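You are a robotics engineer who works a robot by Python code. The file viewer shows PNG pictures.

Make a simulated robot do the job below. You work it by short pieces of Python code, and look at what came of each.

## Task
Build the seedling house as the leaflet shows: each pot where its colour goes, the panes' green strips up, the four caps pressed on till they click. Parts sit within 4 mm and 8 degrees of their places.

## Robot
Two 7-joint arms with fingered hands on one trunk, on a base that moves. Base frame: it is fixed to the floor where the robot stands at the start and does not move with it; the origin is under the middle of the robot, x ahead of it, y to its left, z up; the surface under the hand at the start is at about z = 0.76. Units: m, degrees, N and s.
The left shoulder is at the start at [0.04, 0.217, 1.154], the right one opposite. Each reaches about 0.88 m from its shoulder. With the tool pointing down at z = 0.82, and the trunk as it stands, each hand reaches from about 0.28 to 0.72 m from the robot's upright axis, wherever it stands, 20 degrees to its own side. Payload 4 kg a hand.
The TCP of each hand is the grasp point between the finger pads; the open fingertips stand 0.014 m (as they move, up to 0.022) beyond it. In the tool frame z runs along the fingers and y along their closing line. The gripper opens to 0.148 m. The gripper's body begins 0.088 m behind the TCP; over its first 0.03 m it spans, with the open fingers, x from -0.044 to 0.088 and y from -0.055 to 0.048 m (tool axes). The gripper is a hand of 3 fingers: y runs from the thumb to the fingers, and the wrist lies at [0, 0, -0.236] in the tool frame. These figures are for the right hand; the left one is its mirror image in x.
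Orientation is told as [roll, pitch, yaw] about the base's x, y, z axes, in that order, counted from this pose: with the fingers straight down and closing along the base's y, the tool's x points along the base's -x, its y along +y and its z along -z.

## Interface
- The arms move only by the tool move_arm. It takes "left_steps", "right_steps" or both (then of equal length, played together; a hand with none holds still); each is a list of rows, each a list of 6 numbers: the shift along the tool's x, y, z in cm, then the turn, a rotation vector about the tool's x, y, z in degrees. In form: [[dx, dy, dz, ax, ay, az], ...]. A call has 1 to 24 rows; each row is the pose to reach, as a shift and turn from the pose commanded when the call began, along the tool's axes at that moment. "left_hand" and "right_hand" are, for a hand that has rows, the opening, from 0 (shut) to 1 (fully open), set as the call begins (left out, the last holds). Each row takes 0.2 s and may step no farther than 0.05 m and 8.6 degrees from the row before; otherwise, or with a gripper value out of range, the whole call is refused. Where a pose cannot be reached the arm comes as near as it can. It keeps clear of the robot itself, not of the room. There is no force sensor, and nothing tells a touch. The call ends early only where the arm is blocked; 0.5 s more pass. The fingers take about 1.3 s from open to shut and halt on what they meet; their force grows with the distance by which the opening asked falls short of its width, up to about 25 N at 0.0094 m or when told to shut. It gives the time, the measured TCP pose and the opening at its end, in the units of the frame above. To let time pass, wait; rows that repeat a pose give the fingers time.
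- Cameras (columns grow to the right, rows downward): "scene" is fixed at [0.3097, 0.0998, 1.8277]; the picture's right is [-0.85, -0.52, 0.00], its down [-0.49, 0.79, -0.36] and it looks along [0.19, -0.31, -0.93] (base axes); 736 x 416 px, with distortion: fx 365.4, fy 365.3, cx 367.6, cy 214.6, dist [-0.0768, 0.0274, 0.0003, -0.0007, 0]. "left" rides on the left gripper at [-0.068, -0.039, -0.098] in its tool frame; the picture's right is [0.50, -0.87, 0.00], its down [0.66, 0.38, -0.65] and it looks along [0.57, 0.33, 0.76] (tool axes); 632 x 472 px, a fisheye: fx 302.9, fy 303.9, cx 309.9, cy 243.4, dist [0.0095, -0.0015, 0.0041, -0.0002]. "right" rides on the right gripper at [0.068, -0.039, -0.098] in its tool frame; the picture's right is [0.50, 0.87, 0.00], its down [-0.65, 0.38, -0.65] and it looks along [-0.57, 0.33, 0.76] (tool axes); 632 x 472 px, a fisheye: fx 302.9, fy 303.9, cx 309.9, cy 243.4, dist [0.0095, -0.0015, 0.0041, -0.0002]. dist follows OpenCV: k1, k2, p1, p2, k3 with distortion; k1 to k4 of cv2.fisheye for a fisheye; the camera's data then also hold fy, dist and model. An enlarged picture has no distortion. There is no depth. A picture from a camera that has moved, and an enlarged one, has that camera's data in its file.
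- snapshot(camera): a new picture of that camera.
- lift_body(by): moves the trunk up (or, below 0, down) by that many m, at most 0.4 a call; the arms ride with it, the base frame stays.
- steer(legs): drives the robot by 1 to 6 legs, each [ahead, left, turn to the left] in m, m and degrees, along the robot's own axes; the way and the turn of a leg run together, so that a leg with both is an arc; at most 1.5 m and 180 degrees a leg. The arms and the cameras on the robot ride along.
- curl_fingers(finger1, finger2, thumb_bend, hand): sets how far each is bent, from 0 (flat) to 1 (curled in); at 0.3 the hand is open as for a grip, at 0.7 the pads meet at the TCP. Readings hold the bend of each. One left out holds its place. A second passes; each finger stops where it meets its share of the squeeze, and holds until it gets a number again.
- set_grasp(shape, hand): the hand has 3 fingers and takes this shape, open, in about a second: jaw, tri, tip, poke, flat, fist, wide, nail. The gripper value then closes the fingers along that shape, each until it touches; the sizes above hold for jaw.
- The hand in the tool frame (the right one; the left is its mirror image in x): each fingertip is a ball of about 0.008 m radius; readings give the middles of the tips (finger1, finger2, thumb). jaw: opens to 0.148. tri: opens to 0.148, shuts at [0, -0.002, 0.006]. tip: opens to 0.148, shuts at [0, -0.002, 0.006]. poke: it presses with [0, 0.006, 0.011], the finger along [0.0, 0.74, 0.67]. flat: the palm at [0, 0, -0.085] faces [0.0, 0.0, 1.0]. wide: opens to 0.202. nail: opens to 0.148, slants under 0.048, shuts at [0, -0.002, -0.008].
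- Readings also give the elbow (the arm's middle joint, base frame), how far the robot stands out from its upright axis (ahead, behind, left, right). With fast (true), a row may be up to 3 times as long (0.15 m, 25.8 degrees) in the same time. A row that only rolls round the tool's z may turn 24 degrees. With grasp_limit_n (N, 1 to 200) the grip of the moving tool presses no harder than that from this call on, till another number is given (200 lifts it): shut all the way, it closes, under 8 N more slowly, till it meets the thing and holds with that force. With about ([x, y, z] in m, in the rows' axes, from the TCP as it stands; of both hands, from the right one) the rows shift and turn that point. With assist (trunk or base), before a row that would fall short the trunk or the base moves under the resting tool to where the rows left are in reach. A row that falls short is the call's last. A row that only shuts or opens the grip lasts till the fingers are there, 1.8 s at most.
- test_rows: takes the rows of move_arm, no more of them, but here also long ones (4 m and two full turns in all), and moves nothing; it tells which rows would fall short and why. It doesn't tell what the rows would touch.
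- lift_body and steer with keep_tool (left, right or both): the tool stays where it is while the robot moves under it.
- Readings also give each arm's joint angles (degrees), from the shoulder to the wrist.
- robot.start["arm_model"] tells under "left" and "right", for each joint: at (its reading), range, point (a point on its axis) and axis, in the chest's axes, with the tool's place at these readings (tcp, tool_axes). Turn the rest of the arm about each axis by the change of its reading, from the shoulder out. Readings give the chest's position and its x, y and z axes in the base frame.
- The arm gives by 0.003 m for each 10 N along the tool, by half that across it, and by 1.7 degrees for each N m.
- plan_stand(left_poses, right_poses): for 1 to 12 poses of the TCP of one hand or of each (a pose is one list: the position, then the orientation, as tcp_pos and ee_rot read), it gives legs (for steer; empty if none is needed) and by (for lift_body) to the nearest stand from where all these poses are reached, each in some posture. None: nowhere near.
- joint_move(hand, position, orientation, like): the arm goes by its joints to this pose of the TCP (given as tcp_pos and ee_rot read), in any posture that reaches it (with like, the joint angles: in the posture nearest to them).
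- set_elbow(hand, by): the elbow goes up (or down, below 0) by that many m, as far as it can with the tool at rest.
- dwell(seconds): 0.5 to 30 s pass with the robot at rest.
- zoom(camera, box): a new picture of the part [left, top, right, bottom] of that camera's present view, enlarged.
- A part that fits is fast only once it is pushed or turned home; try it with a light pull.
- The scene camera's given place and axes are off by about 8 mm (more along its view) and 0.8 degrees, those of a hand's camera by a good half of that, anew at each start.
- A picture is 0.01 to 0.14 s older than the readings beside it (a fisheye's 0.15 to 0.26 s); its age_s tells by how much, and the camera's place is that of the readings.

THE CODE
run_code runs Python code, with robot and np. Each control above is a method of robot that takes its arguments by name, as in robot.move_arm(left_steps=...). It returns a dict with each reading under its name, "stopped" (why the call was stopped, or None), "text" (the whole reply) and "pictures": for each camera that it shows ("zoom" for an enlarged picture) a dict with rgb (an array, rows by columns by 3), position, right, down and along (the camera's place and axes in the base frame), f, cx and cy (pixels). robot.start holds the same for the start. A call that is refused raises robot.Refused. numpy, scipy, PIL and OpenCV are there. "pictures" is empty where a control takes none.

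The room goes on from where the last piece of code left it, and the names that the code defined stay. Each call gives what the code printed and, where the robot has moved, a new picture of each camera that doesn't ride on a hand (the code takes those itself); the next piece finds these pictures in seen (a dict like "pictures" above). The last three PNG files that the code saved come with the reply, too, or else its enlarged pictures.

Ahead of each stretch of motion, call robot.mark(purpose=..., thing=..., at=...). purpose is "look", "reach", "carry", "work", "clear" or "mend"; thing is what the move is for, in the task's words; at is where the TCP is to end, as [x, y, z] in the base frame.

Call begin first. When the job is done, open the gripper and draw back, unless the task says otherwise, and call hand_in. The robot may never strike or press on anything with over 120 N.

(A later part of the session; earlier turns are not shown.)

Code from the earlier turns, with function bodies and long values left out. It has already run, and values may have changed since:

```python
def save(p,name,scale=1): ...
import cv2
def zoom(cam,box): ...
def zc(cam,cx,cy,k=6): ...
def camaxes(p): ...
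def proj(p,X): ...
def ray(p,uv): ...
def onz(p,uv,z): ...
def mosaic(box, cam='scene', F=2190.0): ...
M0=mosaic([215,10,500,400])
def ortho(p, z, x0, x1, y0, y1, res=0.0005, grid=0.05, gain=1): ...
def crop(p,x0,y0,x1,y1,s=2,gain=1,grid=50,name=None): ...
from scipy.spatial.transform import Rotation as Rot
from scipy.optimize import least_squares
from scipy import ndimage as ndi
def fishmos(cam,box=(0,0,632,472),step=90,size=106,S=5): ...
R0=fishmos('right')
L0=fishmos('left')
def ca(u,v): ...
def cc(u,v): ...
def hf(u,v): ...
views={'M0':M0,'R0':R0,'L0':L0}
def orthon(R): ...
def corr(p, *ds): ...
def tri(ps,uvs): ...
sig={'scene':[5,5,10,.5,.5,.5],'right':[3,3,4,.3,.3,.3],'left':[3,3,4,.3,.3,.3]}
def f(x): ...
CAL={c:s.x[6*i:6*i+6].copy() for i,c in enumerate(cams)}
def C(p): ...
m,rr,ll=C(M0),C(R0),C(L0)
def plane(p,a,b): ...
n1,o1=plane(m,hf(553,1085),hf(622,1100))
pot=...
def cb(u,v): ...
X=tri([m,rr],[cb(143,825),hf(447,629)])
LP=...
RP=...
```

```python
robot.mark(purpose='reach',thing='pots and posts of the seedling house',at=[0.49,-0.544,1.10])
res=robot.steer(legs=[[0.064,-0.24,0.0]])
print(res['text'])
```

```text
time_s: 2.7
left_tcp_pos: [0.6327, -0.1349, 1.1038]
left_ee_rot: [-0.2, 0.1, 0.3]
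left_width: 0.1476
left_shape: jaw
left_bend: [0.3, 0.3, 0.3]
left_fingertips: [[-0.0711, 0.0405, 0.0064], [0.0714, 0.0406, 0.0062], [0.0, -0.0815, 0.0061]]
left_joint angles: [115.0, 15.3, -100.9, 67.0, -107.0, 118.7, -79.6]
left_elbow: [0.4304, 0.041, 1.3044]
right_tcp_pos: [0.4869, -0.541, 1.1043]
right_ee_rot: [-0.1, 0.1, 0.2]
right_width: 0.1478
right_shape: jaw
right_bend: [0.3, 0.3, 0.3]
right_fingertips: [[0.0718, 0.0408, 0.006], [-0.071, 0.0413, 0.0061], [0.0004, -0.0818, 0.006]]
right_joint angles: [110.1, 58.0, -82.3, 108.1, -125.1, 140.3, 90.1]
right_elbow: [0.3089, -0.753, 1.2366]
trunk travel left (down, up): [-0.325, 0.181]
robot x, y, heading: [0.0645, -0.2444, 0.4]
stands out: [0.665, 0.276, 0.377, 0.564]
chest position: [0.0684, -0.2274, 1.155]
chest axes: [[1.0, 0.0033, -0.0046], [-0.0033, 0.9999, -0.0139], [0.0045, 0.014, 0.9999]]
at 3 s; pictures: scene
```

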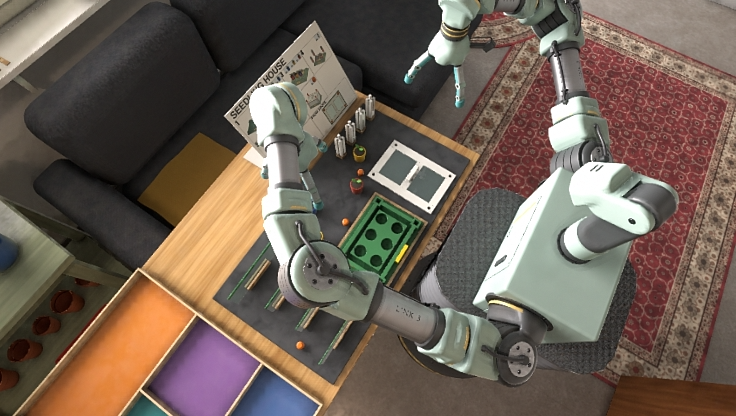

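```python
R1=fishmos('right',box=(130,0,560,330)); L1=fishmos('left',box=(130,0,560,330))
print(R1['position'],L1['position'],camaxes(R1),camaxes(L1))
print(robot.snapshot(camera='right')['text'])
save(R1,'a.png',0.6); save(L1,'b.png',0.6)
```

```text
[ 0.4203 -0.5806  1.2016] [ 0.702  -0.1729  1.2004] [[-0.5039  0.8637  0.0013]
 [ 0.6548  0.3811  0.6526]
 [ 0.5632  0.3297 -0.7577]] [[-0.4959 -0.8684  0.001 ]
 [-0.6567  0.3757  0.6538]
 [-0.5682  0.3236 -0.7566]]
taken
at 3 s; pictures: a.png, b.png
```

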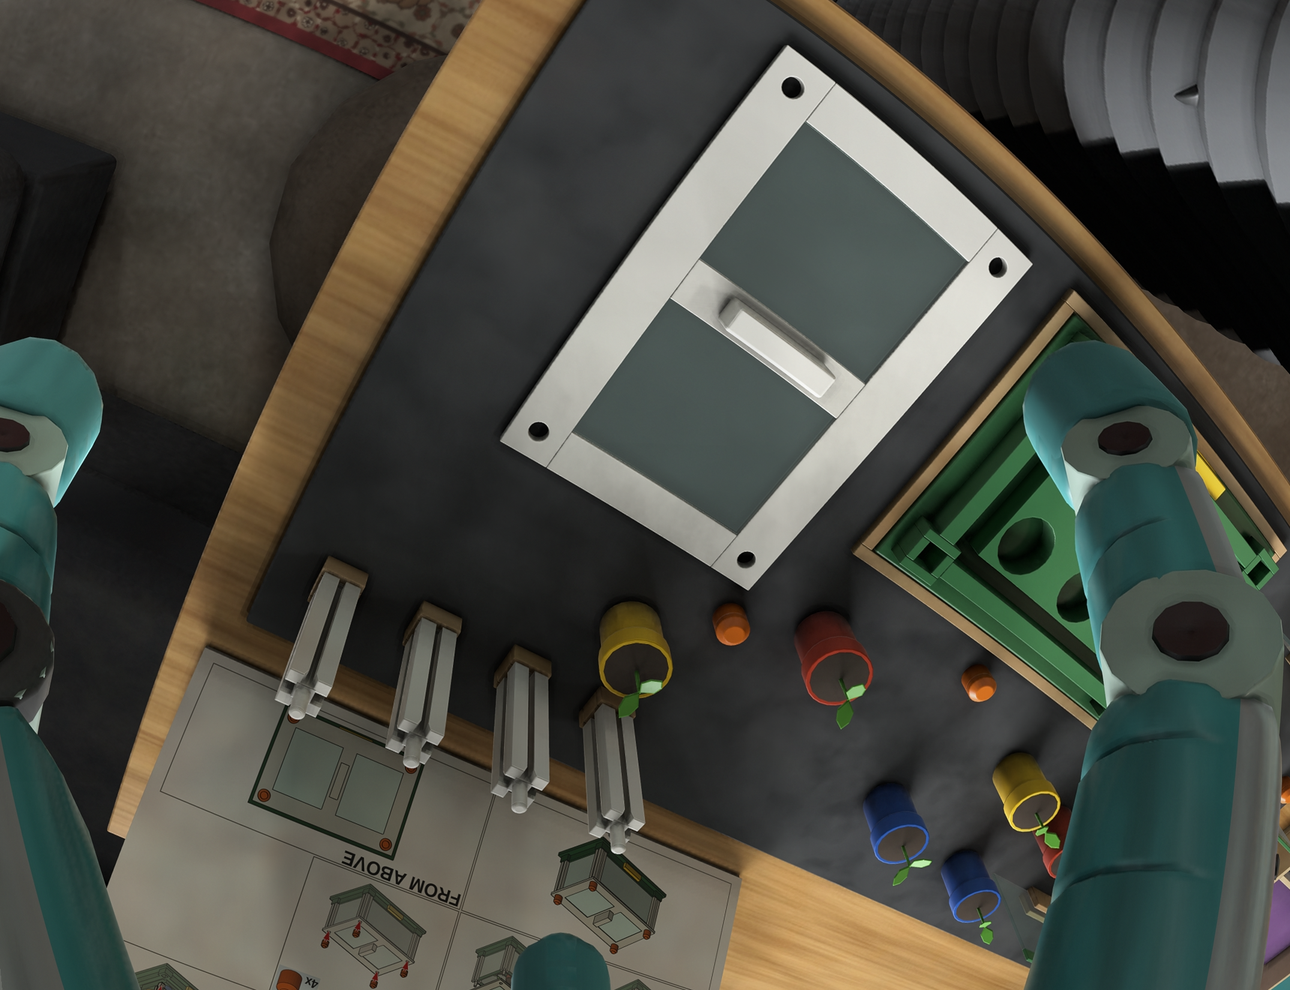

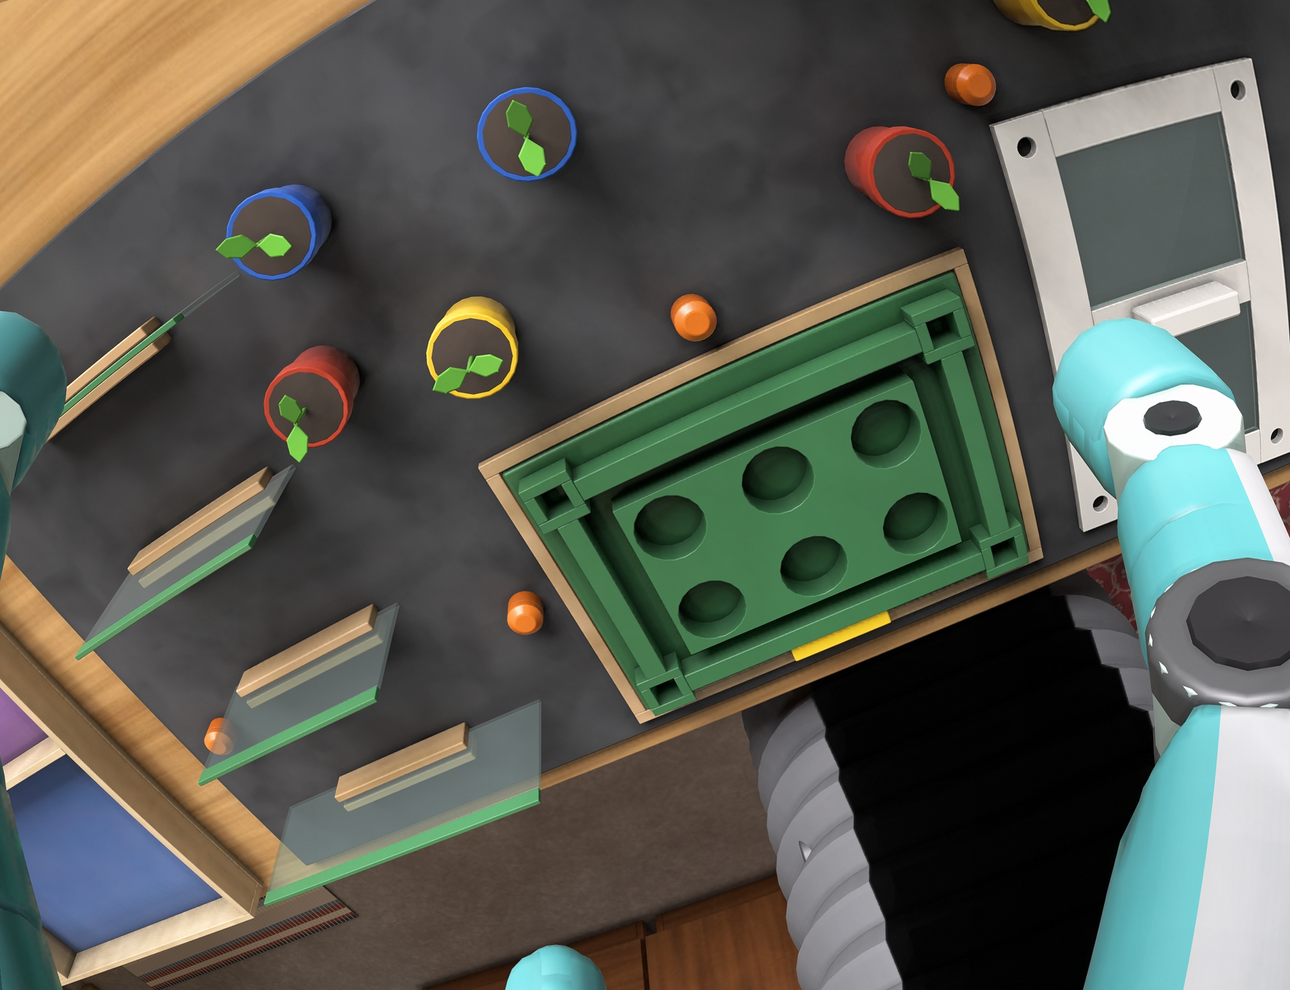

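```python
# ---------- edge models (units: mm, deg in the parameters) ----------
def seg(a,b,n,step=6.,m=1.5):
    a=np.array(a,float);b=np.array(b,float);L=np.linalg.norm(b-a);k=max(1,int(round((L-2*m)/step)))
    t=(m+(np.arange(k)+.5)*(L-2*m)/k)/L
    return a+(b-a)*t[:,None],np.tile(np.array(n,float),(k,1))
def rect(cx,cy,a,b,z,ka,kb):
    P=[];N=[]
    for s in (1,-1):
        t=((np.arange(kb)+.5)/kb*2-1)*0.85; P.append(np.c_[np.full(kb,cx+s*a),cy+t*b,np.full(kb,z)]);N.append(np.tile([s,0,0],(kb,1)))
        t=((np.arange(ka)+.5)/ka*2-1)*0.85; P.append(np.c_[cx+t*a,np.full(ka,cy+s*b),np.full(ka,z)]);N.append(np.tile([0,s,0],(ka,1)))
    return np.vstack(P),np.vstack(N).astype(float)
def circ(cx,cy,r,z,k):
    t=np.arange(k)*2*np.pi/k+0.1; N=np.c_[np.cos(t),np.sin(t),0*t]; return N*r+[cx,cy,z],N
def place(parts,x,y,yaw,z=0):
    P=np.vstack([p[0] for p in parts]);N=np.vstack([p[1] for p in parts]);c,s=np.cos(np.radians(yaw)),np.sin(np.radians(yaw))
    R=np.array([[c,-s,0],[s,c,0],[0,0,1]]); return (P@R.T+[x,y,z])/1000,N@R.T
def m_tray(q):
    parts=[rect(0,0,q['ta'],q['tb'],0,8,12)]
    for i in (-1,1):
        for j in (-1,0,1): parts.append(circ(i*q['hx'],j*q['hy'],q['hr'],0,16))
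    return place(parts,q['bx'],q['by'],q['byaw'],q['bz'])
def m_sock(q):
    parts=[]
    for i in (-1,1):
        for j in (-1,1): parts+= [rect(i*q['sx'],j*q['sy'],q['si'],q['si'],0,3,3),rect(i*q['sx'],j*q['sy'],q['so'],q['so'],0,4,4)]
    return place(parts,q['bx'],q['by'],q['byaw'],q['sz'])
def m_frame(q): return place([rect(0,0,q['fa'],q['fb'],0,14,18)],q['fx'],q['fy'],q['fyaw'],q['fz'])
def m_roof(q):
    parts=[rect(0,0,q['ra'],q['rb'],0,18,12)]
    for i in (-1,1):
        for j in (-1,1): parts.append(circ(i*q['rsy'],j*q['rsx'],q['rr'],0,10))
    return place(parts,q['rx'],q['ry'],q['ryaw'],q['rz'])
def mk_pot(k): return lambda q: place([circ(0,0,q['pr'],0,20),circ(0,0,q['pri'],0,20)],q[k+'x'],q[k+'y'],0,q['pz'])
def mk_cap(k): return lambda q: place([circ(0,0,q['cr'],0,12)],q[k+'x'],q[k+'y'],0,q['cz'])
MODELS={'tray':m_tray,'sock':m_sock,'frame':m_frame,'roof':m_roof}
Q=dict(bx=449.2,by=-181.0,byaw=-0.83,bz=791.8,sz=791.8,ta=49.5,tb=81.,hx=27.7,hy=59.4,hr=18.4,sx=67.4,sy=104.,si=7.3,so=13.,fx=449.3,fy=-180.4,fyaw=-0.8,fz=774.3,fa=95.5,fb=132.3,pr=19.5,pri=17.3,pz=810.5,cr=5.8,cz=782.6)
def c6(u,v): return ((u+.5)/.6-.5,(v+.5)/.6-.5)
h=onz(C(R1),[c6(792,87),c6(997,267),c6(746,559),c6(538,431)],0.7742); cn=onz(C(R1),[c6(787,44),c6(1032,264),c6(748,590),c6(500,441)],0.7742); print(h,cn)
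print(onz(C(L1),[c6(1025,147),c6(1238,90),c6(1100,503)],0.7742))
print(onz(C(L1),[c6(527,134),c6(272,236),c6(472,355),c6(306,405),c6(913,171)],0.8105))
```

```text
[[ 0.365  -0.4895  0.7742]
 [ 0.3711 -0.3552  0.7742]
 [ 0.5785 -0.3631  0.7742]
 [ 0.5729 -0.498   0.7742]] [[ 0.3496 -0.5025  0.7742]
 [ 0.3572 -0.3408  0.7742]
 [ 0.5939 -0.3499  0.7742]
 [ 0.5872 -0.5118  0.7742]]
[[ 0.5791 -0.3631  0.7742]
 [ 0.5725 -0.4986  0.7742]
 [ 0.37   -0.3544  0.7742]]
[[ 0.6794 -0.1545  0.8105]
 [ 0.7    -0.0428  0.8105]
 [ 0.6079 -0.0855  0.8105]
 [ 0.6279 -0.0091  0.8105]
 [ 0.5971 -0.2923  0.8105]]
at 3 s; pictures: none, as the robot has not moved
```

```python
Q.update(rx=471.9,ry=-426.4,ryaw=-2.2,rz=774.2,ra=118.6,rb=81.,rsx=67.4,rsy=104.,rr=5.2)
for k,(x,y) in dict(blueA=(679.2,-154.5),blueB=(700,-42.8),yelB=(607.9,-85.5),redB=(627.5,-9.4),redA=(597,-291.8),yelA=(650.1,-393.5)).items():
    Q[k+'x']=x;Q[k+'y']=y;MODELS[k]=mk_pot(k)
for k,(x,y) in dict(capA=(566.6,-178.8),capB=(460.6,-27.3),capC=(478.7,188.4),capD=(617.9,-346.7)).items():
    Q[k+'x']=x;Q[k+'y']=y;MODELS[k]=mk_cap(k)
views.update(R1=R1,L1=L1)
NOISE={}   # per-view pose noise
def cam_of(name,cal=None,noise=None):
    v=views[name];cal=cal or CAL;noise=NOISE if noise is None else noise
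    return corr(v,cal[v['cam']],noise.get(name,np.zeros(6)))
def measure(p,P,N,w=1.5,tl=0.8,thr=6.,sigw=None):
    # edge search along N (in 3D, +-w mm); returns pixel hits, pixel normals, px per mm, index
    H,W=p['rgb'].shape[:2]
    c=(P-np.array(p['position']))@camaxes(p).T
    u0=proj(p,P); T=np.cross(N,[0,0,1.]) if N.shape[1]==3 else N[:,3:]; Nn=N[:,:3]
    un=proj(p,P+Nn*1e-3)-u0; ut=proj(p,P+T*1e-3)-u0
    tn=ut/np.maximum(np.linalg.norm(ut,axis=1),1e-9)[:,None]; nn=np.c_[-tn[:,1],tn[:,0]]; sc=(nn*un).sum(1); nn*=np.sign(sc)[:,None]; sc=np.abs(sc)
    ppm=p['f']/np.linalg.norm(c,axis=1)/1000
    ok=(c[:,2]>0.01)&(u0[:,0]>8)&(u0[:,0]<W-8)&(u0[:,1]>8)&(u0[:,1]<H-8)
    idx=np.where(ok)[0]
    if len(idx)==0: return None
    K=61; s=np.linspace(-1,1,K); half=np.maximum(w*ppm[idx],2.5)+1.5
    tt=np.linspace(-1,1,7)
    UV=u0[idx,None,None,:]+nn[idx,None,None,:]*(s[None,:,None,None]*half[:,None,None,None])+ut[idx,None,None,:]*(tt[None,None,:,None]*tl)
    im=cv2.remap(p['rgb'],UV[...,0].reshape(len(idx),-1).astype(np.float32),UV[...,1].reshape(len(idx),-1).astype(np.float32),cv2.INTER_CUBIC).reshape(len(idx),K,7,3).astype(float).mean(2)
    out=[]
    for a,i in enumerate(idx):
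        dpx=half[a]*2/(K-1); g=ndi.gaussian_filter1d(im[a],max(0.8/dpx,1),axis=0,order=1,mode='nearest')/dpx; g=np.linalg.norm(g,axis=1)
        gw=g*np.exp(-0.5*(s/(sigw or 0.7))**2)
        pk=[j for j in range(2,K-2) if g[j]>=g[j-1] and g[j]>g[j+1]]
        if not pk: continue
        j=max(pk,key=lambda j:gw[j])
        if g[j]<thr: continue
        d=0.5*(g[j-1]-g[j+1])/(g[j-1]-2*g[j]+g[j+1]); off=(j+d-(K-1)/2)*dpx
        out.append((i,*(u0[i]+nn[i]*off),*nn[i],ppm[i]))
    return np.array(out) if out else None
VM={}  # view -> models to use
MEAS={}
def remeasure(names,w):
    for v in names:
        p=cam_of(v);MEAS[v]={}
        for k in VM[v]:
            P,N=MODELS[k](Q); o=measure(p,P,N,w)
            if o is not None and len(o)>=4: MEAS[v][k]=o
SIGN=np.array([.25,.25,.25,.06,.06,.06])
def solve(names,free,freecal=('scene','right','left'),fs=1.0,verbose=True,prior={}):
    global Q
    hv=[v for v in names if views[v]['cam']!='scene']
    x0=np.r_[[Q[k] for k in free],np.ravel([CAL[c] for c in freecal]),np.ravel([NOISE.get(v,np.zeros(6)) for v in hv])]
    nf=len(free);nc=6*len(freecal)
    def unpack(x):
        q=dict(Q);q.update(zip(free,x[:nf]));cal=dict(CAL);cal.update({c:x[nf+6*i:nf+6*i+6] for i,c in enumerate(freecal)})
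        return q,cal,{v:x[nf+nc+6*i:nf+nc+6*i+6] for i,v in enumerate(hv)}
    def data(x,split=False):
        q,cal,no=unpack(x);PP={};r=[]
        for v in names:
            p=cam_of(v,cal,no);rv=[]
            ks=list(MEAS[v])
            if not ks: r.append(np.zeros(0)); continue
            for k in ks:
                if k not in PP: PP[k]=MODELS[k](q)[0]
            X=np.vstack([PP[k][MEAS[v][k][:,0].astype(int)] for k in ks]);o=np.vstack([MEAS[v][k] for k in ks])
            r.append(((proj(p,X)-o[:,1:3])*o[:,3:5]).sum(1)/np.hypot(0.5,0.12*o[:,5]))
        return r if split else np.concatenate(r)
    def pri(x):
        q,cal,no=unpack(x)
        return np.r_[np.ravel([cal[c]/sig[c] for c in freecal]),np.ravel([no[v]/SIGN for v in hv]),[(q[k]-m_)/s_ for k,(m_,s_) in prior.items()],(x[:nf]-x0[:nf])/20]
    x=x0.copy()
    for it in range(8):
        r=data(x);pr=pri(x)
        if it in (0,3):
            J=np.zeros((len(r),len(x)));Jp=np.zeros((len(pr),len(x)))
            for j in range(len(x)):
                e=x.copy();e[j]+=1e-3;J[:,j]=(data(e)-r)/1e-3;Jp[:,j]=(pri(e)-pr)/1e-3
        wt=0.3/(1+(r/fs)**2)
        A=J.T@(J*wt[:,None])+Jp.T@Jp; x=x-np.linalg.solve(A,J.T@(r*wt)+Jp.T@pr)
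    q,cal,no=unpack(x);Q.update(q);CAL.update(cal);NOISE.update(no)
    sd=np.sqrt(np.diag(np.linalg.inv(A)))
    if verbose:
        print(' '.join('%s=%.2f(%.2f)'%(k,Q[k],sd[i]) for i,k in enumerate(free)))
        for i,c in enumerate(freecal): print(c,CAL[c].round(2),sd[nf+6*i:nf+6*i+6].round(2))
        for v,rv in zip(names,data(x,True)): print(v,len(rv),'med %.2f'%np.median(np.abs(rv)),'inl %.2f'%np.mean(np.abs(rv)<2),NOISE.get(v,np.zeros(6)).round(2))
allm=list(MODELS)
for v in views: VM[v]=allm
for w,fs in ((1.5,3),(1.0,1.5),(0.7,1)):
    remeasure(list(views),w); solve(list(views),list(Q),fs=fs,verbose=w<1)
def overlay(p,mods,q=None,col=(255,0,255),r=1):
    im=p['rgb'].copy()
    for k in mods:
        P=MODELS[k](q or Q)[0] if isinstance(k,str) else k
        for u in proj(p,P):
            if abs(u).max()<1e4: cv2.circle(im,(int(round(u[0]*8)),int(round(u[1]*8))),8*r,col,-1,cv2.LINE_AA,3)
    return im
save(overlay(cam_of('L1'),allm,r=2)[50:1300,300:2150],'a.png',0.9)
```

```text
bx=449.85(1.98) by=-181.77(1.90) byaw=-0.69(0.07) bz=794.14(2.33) sz=794.06(2.33) ta=49.23(0.08) tb=80.67(0.11) hx=27.58(0.05) hy=59.07(0.08) hr=18.26(0.03) sx=66.92(0.09) sy=103.37(0.13) si=7.38(0.03) so=13.02(0.03) fx=449.72(1.98) fy=-181.82(1.90) fyaw=-0.69(0.08) fz=776.25(2.33) fa=95.38(0.13) fb=131.71(0.17) pr=19.47(0.03) pri=17.31(0.03) pz=814.09(2.32) cr=6.01(0.04) cz=788.35(2.33) rx=473.05(2.00) ry=-426.63(1.92) ryaw=-2.45(0.07) rz=776.15(2.33) ra=118.25(0.16) rb=80.74(0.11) rsx=67.00(0.10) rsy=103.49(0.14) rr=5.13(0.04) blueAx=678.00(1.98) blueAy=-155.62(1.91) blueBx=698.18(1.99) blueBy=-44.76(1.93) yelBx=606.58(1.98) yelBy=-87.58(1.91) redBx=625.45(1.98) redBy=-11.51(1.93) redAx=596.58(1.98) redAy=-291.67(1.90) yelAx=650.65(1.99) yelAy=-393.23(1.92) capAx=566.00(1.97) capAy=-179.21(1.90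) capBx=460.35(1.99) capBy=-28.87(1.92) capCx=477.64(2.04) capCy=185.20(1.98) capDx=617.39(1.99) capDy=-346.14(1.91)
scene [-4.11  5.04  1.05 -0.27 -0.1  -0.23] [2.2  2.21 2.41 0.06 0.06 0.07]
right [-4.47  4.25  1.37  0.25 -0.11 -0.04] [1.95 2.06 2.22 0.05 0.06 0.07]
left [ 2.85  2.9   7.71  0.19  0.09 -0.27] [1.93 2.09 2.17 0.05 0.06 0.07]
M0 669 med 0.35 inl 0.93 [0. 0. 0. 0. 0. 0.]
R0 662 med 0.43 inl 0.95 [-0.03  0.17 -0.42  0.05  0.01 -0.1 ]
L0 387 med 0.48 inl 0.87 [-0.23  0.07 -0.24  0.05  0.04  0.04]
R1 493 med 0.42 inl 0.91 [-0.   -0.14  0.43 -0.04 -0.02  0.1 ]
L1 638 med 0.39 inl 0.94 [ 0.24 -0.05  0.27 -0.04 -0.04 -0.05]
at 3 s; pictures: a.png
```

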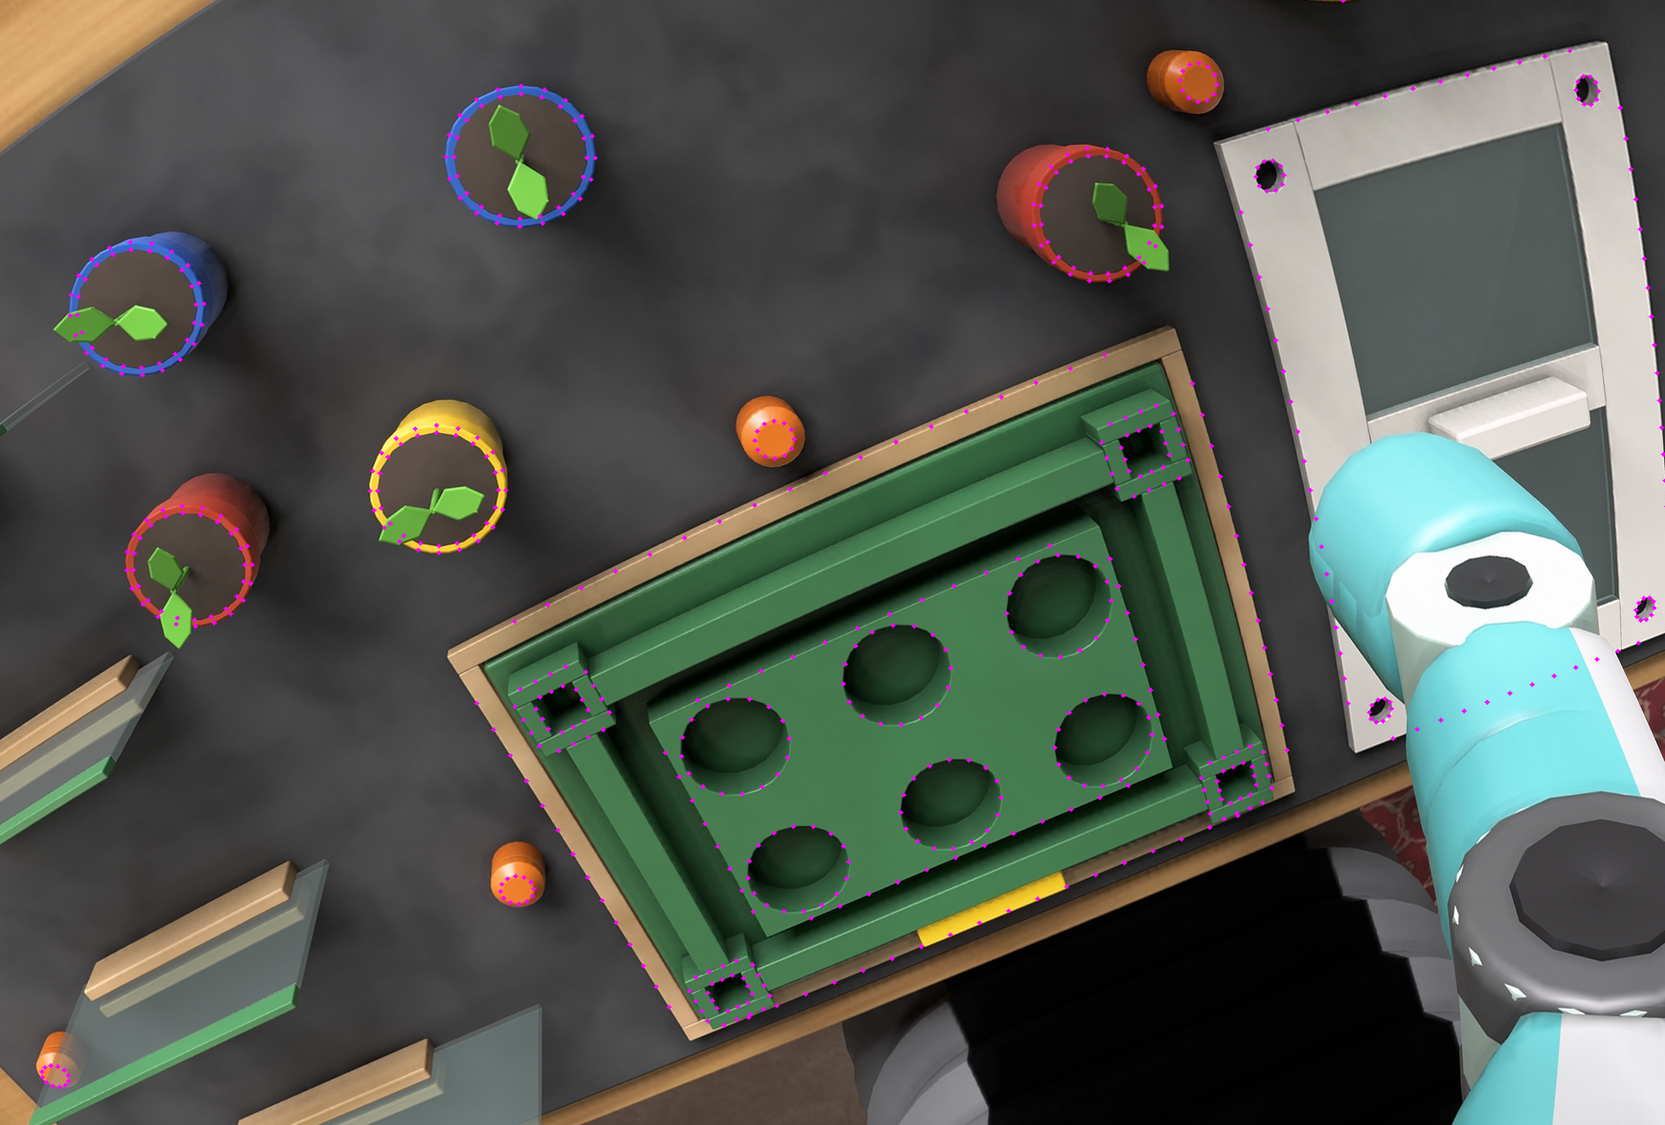

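```python
m,rr=cam_of('M0'),cam_of('R0')
print('leaflet',tri([m,rr],[hf(241,546),hf(671,682)]),tri([m,rr],[hf(45,337),hf(568,1031)]),tri([m,rr],[hf(318,42),hf(69,835)]))
RD=np.diag([-1.,1,-1])
def Rof(rpy): return Rot.from_euler('xyz',rpy,degrees=True).as_matrix()@RD
def rpy_of(R): return Rot.from_matrix(R@RD).as_euler('xyz',degrees=True)
def meas(res,h): return np.array(res[h+'_tcp_pos'],float),Rof(res[h+'_ee_rot'])
LAST=res
POSE={h:meas(res,h) for h in ('left','right')}   # dead-reckoned commanded pose
LOG={'left':[],'right':[]}
def path(h,wps,vmax=0.045,wmax=7.8,vend=0.012,vstart=0.015,acc=0.014,blend=0.03):
    # wps: list of (pos, rpy) ; returns list of (pos,R)
    p0,R0_=POSE[h]; pts=[np.r_[p0,rpy_of(R0_)]]
    for p,o in wps:
        o=np.array([0,0,o],float) if np.isscalar(o) else np.array(o,float)
        if len(pts)==1: pts[0][5]+=360*np.round((YAW[h]-pts[0][5])/360)
        pts.append(np.r_[p,o])
    pts=np.array(pts); Wt=np.r_[1,1,1,[vmax/wmax]*3]
    def dist(a,b):
        d=(b-a)*Wt; return np.maximum(np.linalg.norm(d[...,:3],axis=-1),np.linalg.norm(d[...,3:],axis=-1))
    dense=[pts[0]]
    for i in range(1,len(pts)-1):
        la,lb=dist(pts[i-1],pts[i]),dist(pts[i],pts[i+1]); bl=blend[i-1] if not np.isscalar(blend) else blend
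        a=pts[i]+(pts[i-1]-pts[i])*min(bl/max(la,1e-9),0.5); b=pts[i]+(pts[i+1]-pts[i])*min(bl/max(lb,1e-9),0.5)
        for t in np.linspace(0,1,12): dense.append((1-t)**2*a+2*t*(1-t)*pts[i]+t*t*b)
    dense.append(pts[-1]); dense=np.array(dense)
    s=np.r_[0,np.cumsum(dist(dense[:-1],dense[1:]))]; L=s[-1]
    n=1
    while True:
        i=np.arange(n); v=np.minimum(np.minimum(vstart+acc*i,vend+acc*(n-1-i)),vmax)
        if v.sum()>=L-1e-9: break
        n+=1
    ss=np.cumsum(v)*L/v.sum()
    out=np.c_[[np.interp(ss,s,dense[:,k]) for k in range(6)]].T
    return out
YAW={'left':0.,'right':0.}
def rows_of(h,out):
    p0,R0_=POSE[h]
    return [list(np.r_[R0_.T@(o[:3]-p0)*100,np.degrees(Rot.from_matrix(R0_.T@Rof(o[3:])).as_rotvec())].astype(float)) for o in out]
def report(res,h):
    p,R=meas(res,h); dp=(p-POSE[h][0])*1000; dr=np.degrees(Rot.from_matrix(R@POSE[h][1].T).as_rotvec())
    print(h,'t=%.1f'%res['time_s'],'tcp',p,res[h+'_ee_rot'],'err mm',dp.round(1),'deg',dr.round(2),'w',res[h+'_width'],'stopped:',res['stopped'])
def play(h,out,hand=None,limit=None,**kw):
    global LAST
    k=0;nch=int(np.ceil(len(out)/24));sz=int(np.ceil(len(out)/nch))
    while k<len(out):
        ch=out[k:k+sz];k+=sz
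        a={h+'_steps':rows_of(h,ch)}
        if hand is not None: a[h+'_hand']=float(hand)
        if limit is not None: a['grasp_limit_n']=limit
        res=robot.move_arm(**a,**kw);LAST=res
        POSE[h]=(ch[-1][:3].copy(),Rof(ch[-1][3:]));YAW[h]=ch[-1][5]
        LOG[h].append((ch[-1].copy(),np.r_[res[h+'_tcp_pos'],res[h+'_ee_rot']],res[h+'_width']))
        report(res,h)
        if res['stopped']: print(res['text']); raise RuntimeError('stopped')
    return res
def go(h,wps,hand=None,limit=None,**kw): return play(h,path(h,wps,**kw),hand,limit)
def here(h):
    o=np.r_[POSE[h][0],rpy_of(POSE[h][1])]; o[5]+=360*np.round((YAW[h]-o[5])/360); return o
def grip(h,val,limit=None): return play(h,np.array([here(h)]),val,limit)
def test(h,wps,**kw):
    out=path(h,wps,**kw)
    if len(out)>24: out=out[np.linspace(0,len(out)-1,24).astype(int)]
    t=robot.test_rows(**{h+'_steps':rows_of(h,out)}); print(len(out),t['text'])
def op(w): return w/0.148
wp=[([0.690,-0.050,0.95],110),([0.6982,-0.0448,0.875],120)]
print(path('left',wp)); test('left',wp+[([0.6982,-0.0448,0.811],120)])
```

```text
leaflet [ 0.7965 -0.1936  0.7658] [ 0.9435 -0.1938  1.0238] [ 0.9397 -0.6073  1.0239]
[[  0.6341  -0.1329   1.1002  -0.1953   0.0976   2.893 ]
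 [  0.6367  -0.129    1.0931  -0.1861   0.0931   7.9061]
 [  0.6406  -0.1233   1.0827  -0.1726   0.0863  15.3394]
 [  0.6446  -0.1172   1.0718  -0.1584   0.0792  23.1184]
 [  0.6487  -0.1112   1.0609  -0.1442   0.0721  30.8973]
 [  0.6527  -0.1052   1.05    -0.13     0.065   38.6763]
 [  0.6568  -0.0992   1.0391  -0.1159   0.0579  46.4553]
 [  0.6609  -0.0932   1.0282  -0.1017   0.0508  54.2343]
 [  0.6649  -0.0871   1.0173  -0.0875   0.0437  62.0133]
 [  0.669   -0.0811   1.0064  -0.0733   0.0367  69.7923]
 [  0.6731  -0.0751   0.9955  -0.0591   0.0296  77.5712]
 [  0.6771  -0.0691   0.9846  -0.0449   0.0225  85.3502]
 [  0.6812  -0.0631   0.9737  -0.0308   0.0154  93.1292]
 [  0.6853  -0.057    0.9627  -0.0166   0.0083 100.9082]
 [  0.6895  -0.0512   0.9481  -0.0035   0.0018 108.6872]
 [  0.6941  -0.0474   0.9126   0.       0.     114.9888]
 [  0.6969  -0.0456   0.8869   0.       0.     118.4175]
 [  0.6982  -0.0448   0.875    0.       0.     120.    ]]
20 every row is in reach
left fingertips at the last pose, as now bent (base frame): [[0.626, -0.004, 0.805], [0.697, -0.127, 0.805], [0.768, -0.004, 0.805]]
at 3 s; pictures: scene
```

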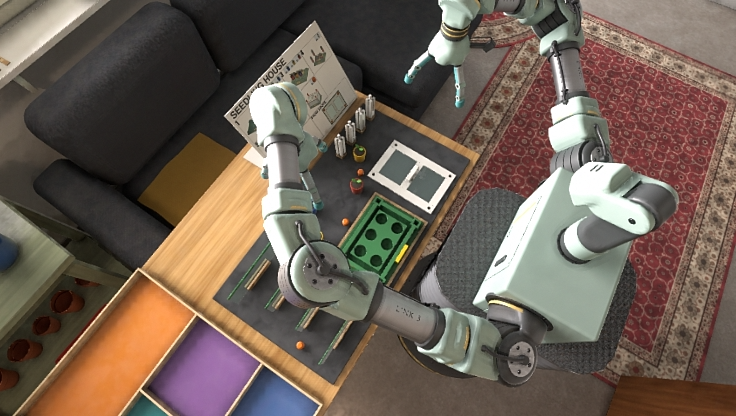

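```python
robot.mark(purpose='reach',thing='blue pot',at=[0.698,-0.045,0.811])
go('left',[([0.690,-0.050,0.95],110),([0.6982,-0.0448,0.885],120)],hand=op(0.060))
print(LAST['text'])
L2=fishmos('left',box=(100,0,540,420)); save(L2,'a.png',0.6)
```

```text
left t=7.6 tcp [ 0.6977 -0.0463  0.8853] [-0.2, -0.1, 119.9] err mm [-0.5 -1.5  0.3] deg [ 0.19 -0.12 -0.1 ] w 0.0597 stopped: None
time_s: 7.6
left_tcp_pos: [0.6977, -0.0463, 0.8853]
left_ee_rot: [-0.2, -0.1, 119.9]
left_width: 0.0597
left_shape: jaw
left_bend: [0.54, 0.54, 0.53]
left_fingertips: [[-0.033, 0.0195, 0.0058], [0.0336, 0.0187, 0.0058], [0.0, -0.0383, 0.0055]]
left_joint angles: [88.6, 21.6, -92.3, 58.8, -124.0, 105.6, 33.5]
left_elbow: [0.4534, 0.0835, 1.1394]
right_tcp_pos: [0.4882, -0.5429, 1.1042]
right_ee_rot: [0.0, 0.1, 0.2]
right_width: 0.1478
right_shape: jaw
right_bend: [0.3, 0.3, 0.3]
right_fingertips: [[0.0718, 0.0408, 0.006], [-0.071, 0.0413, 0.0061], [0.0004, -0.0818, 0.006]]
right_joint angles: [110.8, 57.9, -82.5, 107.7, -125.1, 140.8, 89.5]
right_elbow: [0.3088, -0.7547, 1.2305]
left joints allow a turn about the tool's z of: [200.0, -150.0]
trunk travel left (down, up): [-0.325, 0.181]
robot x, y, heading: [0.0645, -0.2444, 0.4]
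stands out: [0.706, 0.276, 0.407, 0.564]
chest position: [0.0677, -0.2275, 1.1506]
chest axes: [[1.0, 0.0032, -0.0048], [-0.0032, 0.9999, -0.0134], [0.0048, 0.0134, 0.9999]]
at 8 s; pictures: scene, a.png
```

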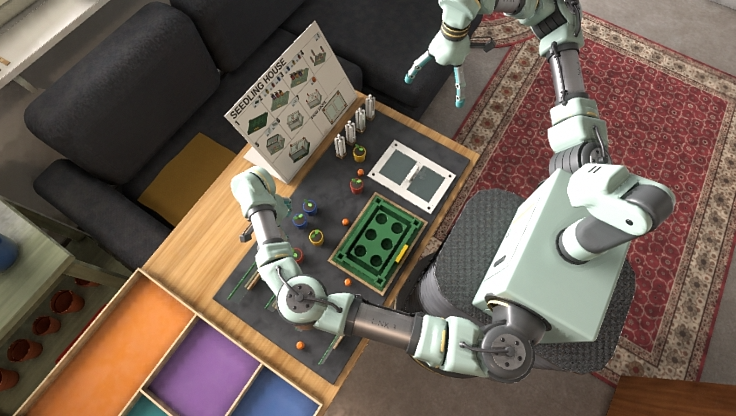

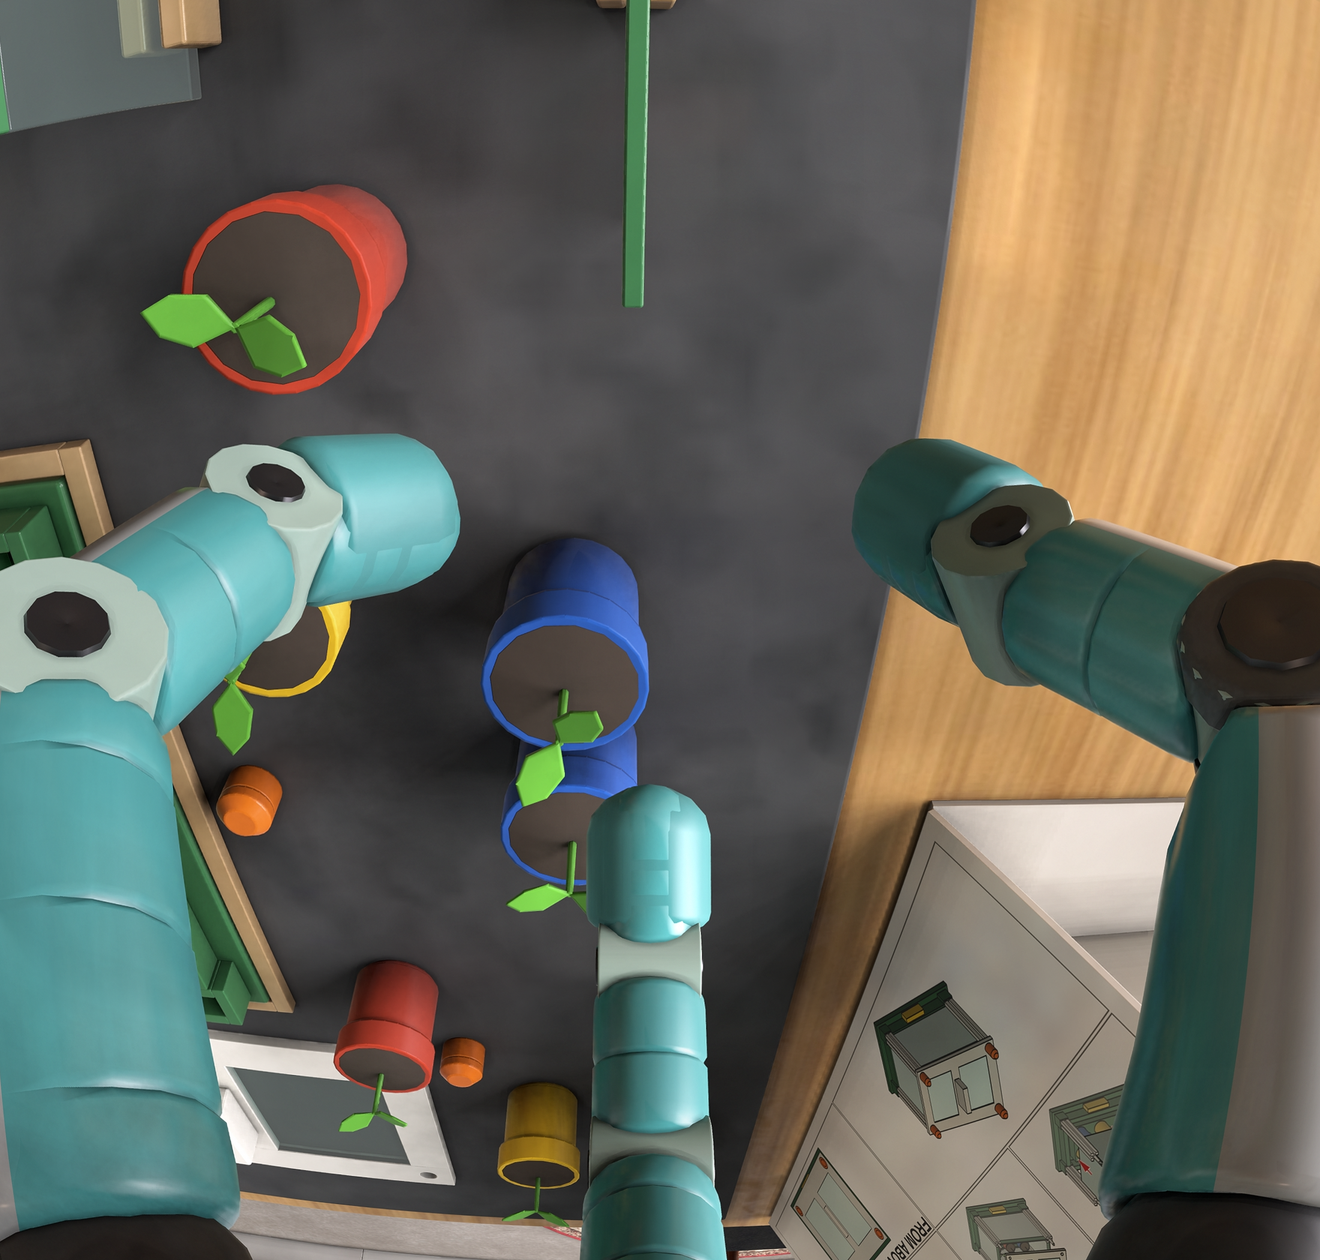

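```python
views['L2']=L2; VM['L2']=allm
p=cam_of('L2'); print(L2['position'],camaxes(L2))
im=overlay(p,allm,r=3)
T,Rm=meas(LAST,'left')
tips=np.array(LAST['left_fingertips'])@Rm.T+T
for u in proj(p,tips): cv2.circle(im,(int(u[0]),int(u[1])),10,(255,0,0),3)
for u in proj(L2,tips): cv2.circle(im,(int(u[0]),int(u[1])),10,(255,255,0),3)
save(im,'a.png',0.6)
sz=zc('scene',290,225,5); sz['cam']='scene'
im=overlay(C(sz),allm)
for u in proj(C(sz),tips): cv2.circle(im,(int(u[0]),int(u[1])),5,(255,0,0),2)
save(im,'b.png',2)
```

```text
[0.6979 0.033  0.983 ] [[ 1.     -0.0031  0.0021]
 [-0.0037 -0.7589  0.6512]
 [-0.0004 -0.6512 -0.759 ]]
at 8 s; pictures: a.png, b.png
```

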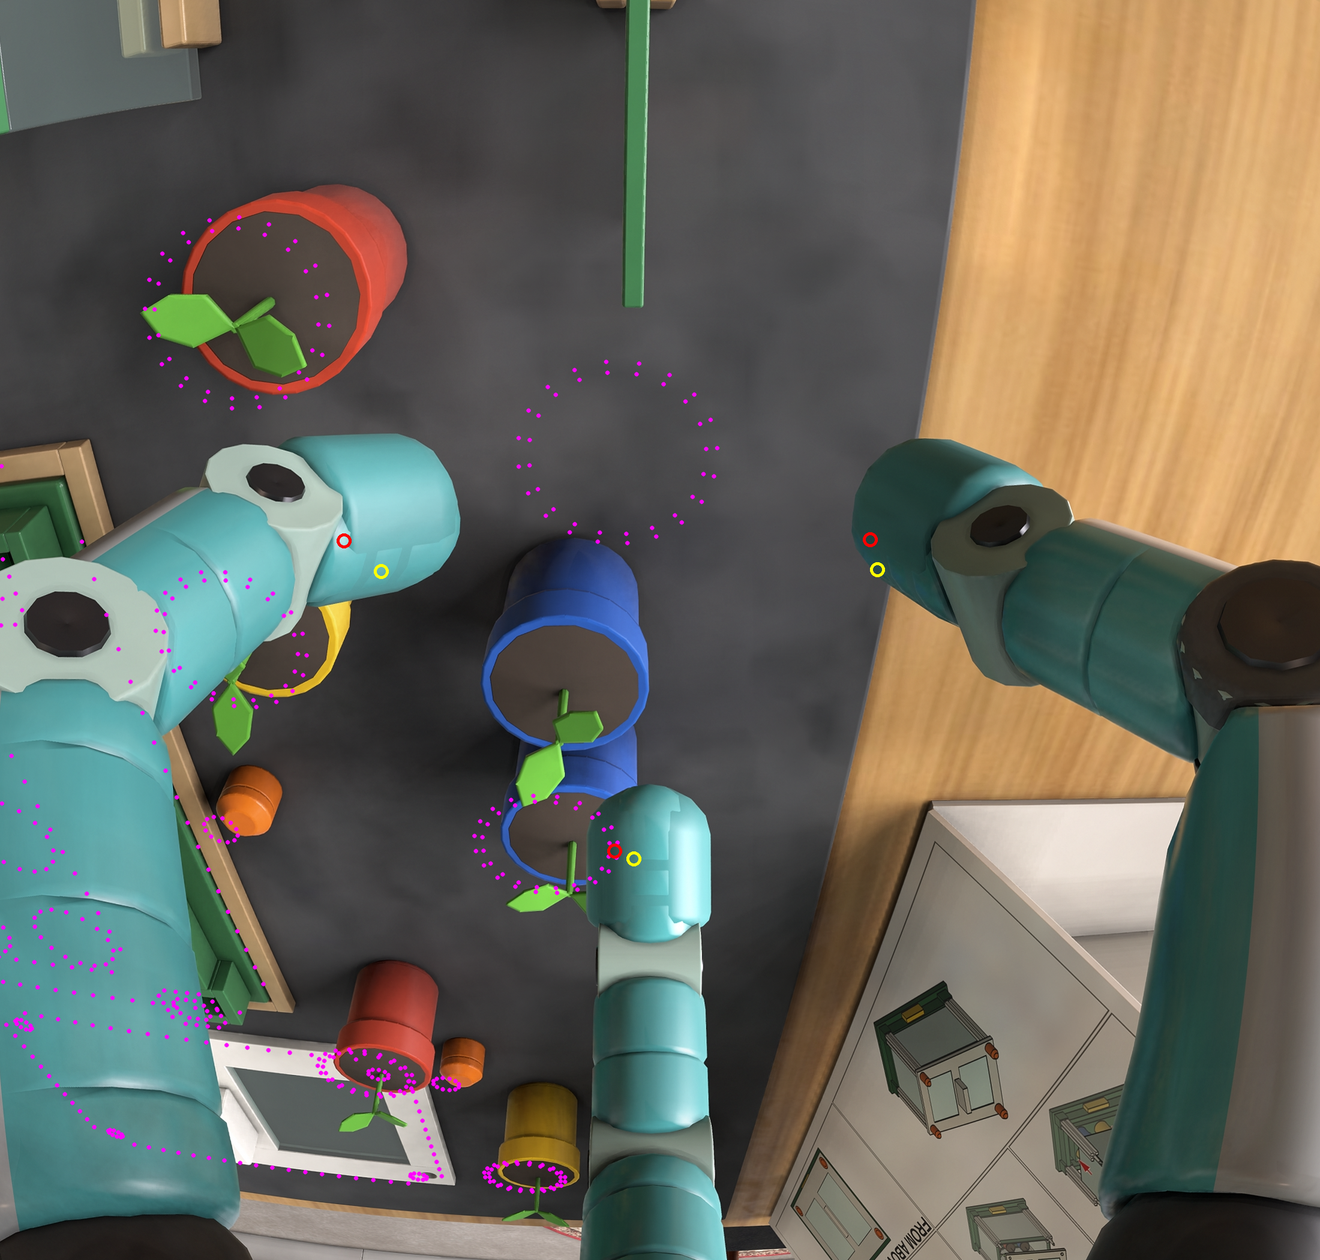

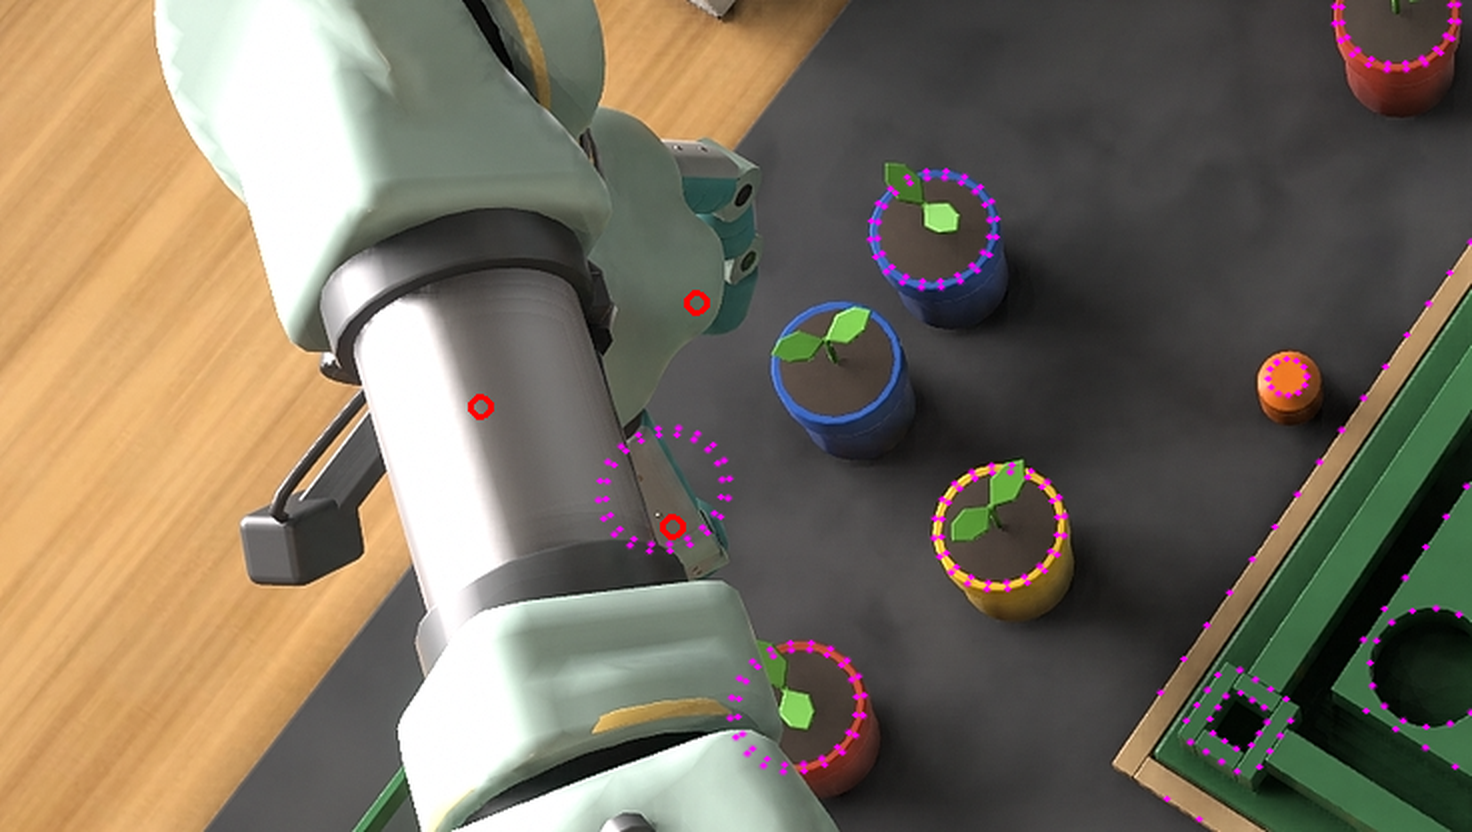

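```python
def P3(k,z): return np.array([Q[k+'x'],Q[k+'y'],Q[z]])/1000
def loc(x,y,yaw,z,a,b):
    c,s=np.cos(np.radians(yaw)),np.sin(np.radians(yaw)); return np.array([x+c*a-s*b,y+s*a+c*b,z])/1000
pts=[(P3('redB','pz'),c6(277,292)),(P3('capA','cz'),c6(243,818)),(P3('redA','pz'),c6(383,1066)),(P3('yelA','pz'),c6(539,1168)),
(loc(Q['fx'],Q['fy'],Q['fyaw'],Q['fz'],Q['fa'],Q['fb']),c6(91,440)),(loc(Q['fx'],Q['fy'],Q['fyaw'],Q['fz'],Q['fa'],-Q['fb']),c6(295,1010)),
(loc(Q['rx'],Q['ry'],Q['ryaw'],Q['rz'],Q['rsy'],-Q['rsx']),c6(429,1175))]
def shifted(g):
    cal={}
    for c,v in (('scene','M0'),('right','R0'),('left','L0')):
        cal[c]=CAL[c].copy(); cal[c][:3]+=orthon(camaxes(views[v]))@np.r_[g,0]
    return cal
def f(g):
    p=cam_of('L2',shifted(g)); return np.ravel([proj(p,X+np.r_[g,0]/1000)[0]-u for X,u in pts])
s=least_squares(f,[0,0]); print(s.x,s.fun.round(1))
g=s.x; CAL.update(shifted(g))
for k in Q:
    if k.endswith('x') and k not in('hx','sx','rsx'): Q[k]+=g[0]
    if k.endswith('y') and k not in('hy','sy','rsy'): Q[k]+=g[1]
X=onz(cam_of('L2'),c6(566,681),Q['pz']/1000)[0]*1000; print(X)
Q['blueCx'],Q['blueCy']=X[:2]; MODELS['blueC']=mk_pot('blueC')
views['S2']=sz; VM['S2']=['blueC','blueA','yelB','capA']
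VM['L2']=['blueC','redB','redA','yelA','capA','capD','frame','roof','blueA']
for w,fs in ((1.2,2),(0.7,1)):
    remeasure(['L2','S2'],w); solve(list(views),list(Q),fs=fs,verbose=w<1)
p=cam_of('L2'); im=overlay(p,VM['L2'],r=3)
for u in proj(p,tips): cv2.circle(im,(int(u[0]),int(u[1])),10,(255,0,0),3)
save(im,'a.png',0.6)
```

```text
[3.6584 4.8855] [ -0.2  -5.3  -0.1   5.7   5.7   7.4   8.2  10.8 -17.2   0.4   2.9   4.2   5.9  -0.4]
[680.1185 -99.0524 814.0912]
bx=453.27(0.38) by=-176.79(0.38) byaw=-0.70(0.07) bz=793.81(2.30) sz=793.74(2.30) ta=49.22(0.07) tb=80.65(0.10) hx=27.57(0.04) hy=59.06(0.07) hr=18.26(0.03) sx=66.90(0.08) sy=103.34(0.11) si=7.38(0.03) so=13.01(0.03) fx=453.14(0.38) fy=-176.84(0.39) fyaw=-0.70(0.07) fz=775.97(2.30) fa=95.35(0.11) fb=131.67(0.14) pr=19.44(0.03) pri=17.31(0.03) pz=813.76(2.29) cr=6.01(0.04) cz=788.10(2.30) rx=476.46(0.57) ry=-421.59(0.55) ryaw=-2.45(0.07) rz=775.78(2.30) ra=118.24(0.14) rb=80.72(0.09) rsx=66.98(0.09) rsy=103.47(0.12) rr=5.13(0.04) blueAx=681.39(0.30) blueAy=-150.68(0.27) blueBx=701.56(0.25) blueBy=-39.83(0.24) yelBx=609.98(0.26) yelBy=-82.63(0.24) redBx=628.89(0.24) redBy=-6.58(0.22) redAx=599.95(0.41) redAy=-286.67(0.38) yelAx=654.01(0.52) yelAy=-388.20(0.45) capAx=569.40(0.33) capAy=-174.28(0.31) capBx=463.80(0.35) capBy=-23.94(0.33) capCx=481.11(0.44) capCy=190.03(0.39) capDx=620.72(0.48) capDy=-341.11(0.43) blueCx=681.07(0.27) blueCy=-99.35(0.27)
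scene [-9.4   7.33  0.74 -0.28 -0.11 -0.23] [1.2  1.38 2.26 0.06 0.06 0.07]
right [-1.83  8.07  5.27  0.25 -0.11 -0.04] [0.69 1.55 1.78 0.05 0.06 0.07]
left [-3.12  2.16  7.81  0.19  0.1  -0.27] [0.25 1.49 1.73 0.04 0.06 0.06]
M0 669 med 0.35 inl 0.93 [0. 0. 0. 0. 0. 0.]
R0 662 med 0.46 inl 0.95 [-0.03  0.17 -0.41  0.05  0.01 -0.1 ]
L0 387 med 0.49 inl 0.87 [-0.21  0.09 -0.28  0.04  0.03  0.05]
R1 493 med 0.45 inl 0.91 [ 0.02 -0.11  0.43 -0.04 -0.02  0.1 ]
L1 638 med 0.40 inl 0.94 [ 0.23 -0.    0.19 -0.05 -0.06 -0.05]
L2 228 med 2.28 inl 0.46 [-0.05 -0.07  0.12  0.01  0.03 -0.01]
S2 130 med 0.57 inl 0.85 [0. 0. 0. 0. 0. 0.]
at 8 s; pictures: a.png
```

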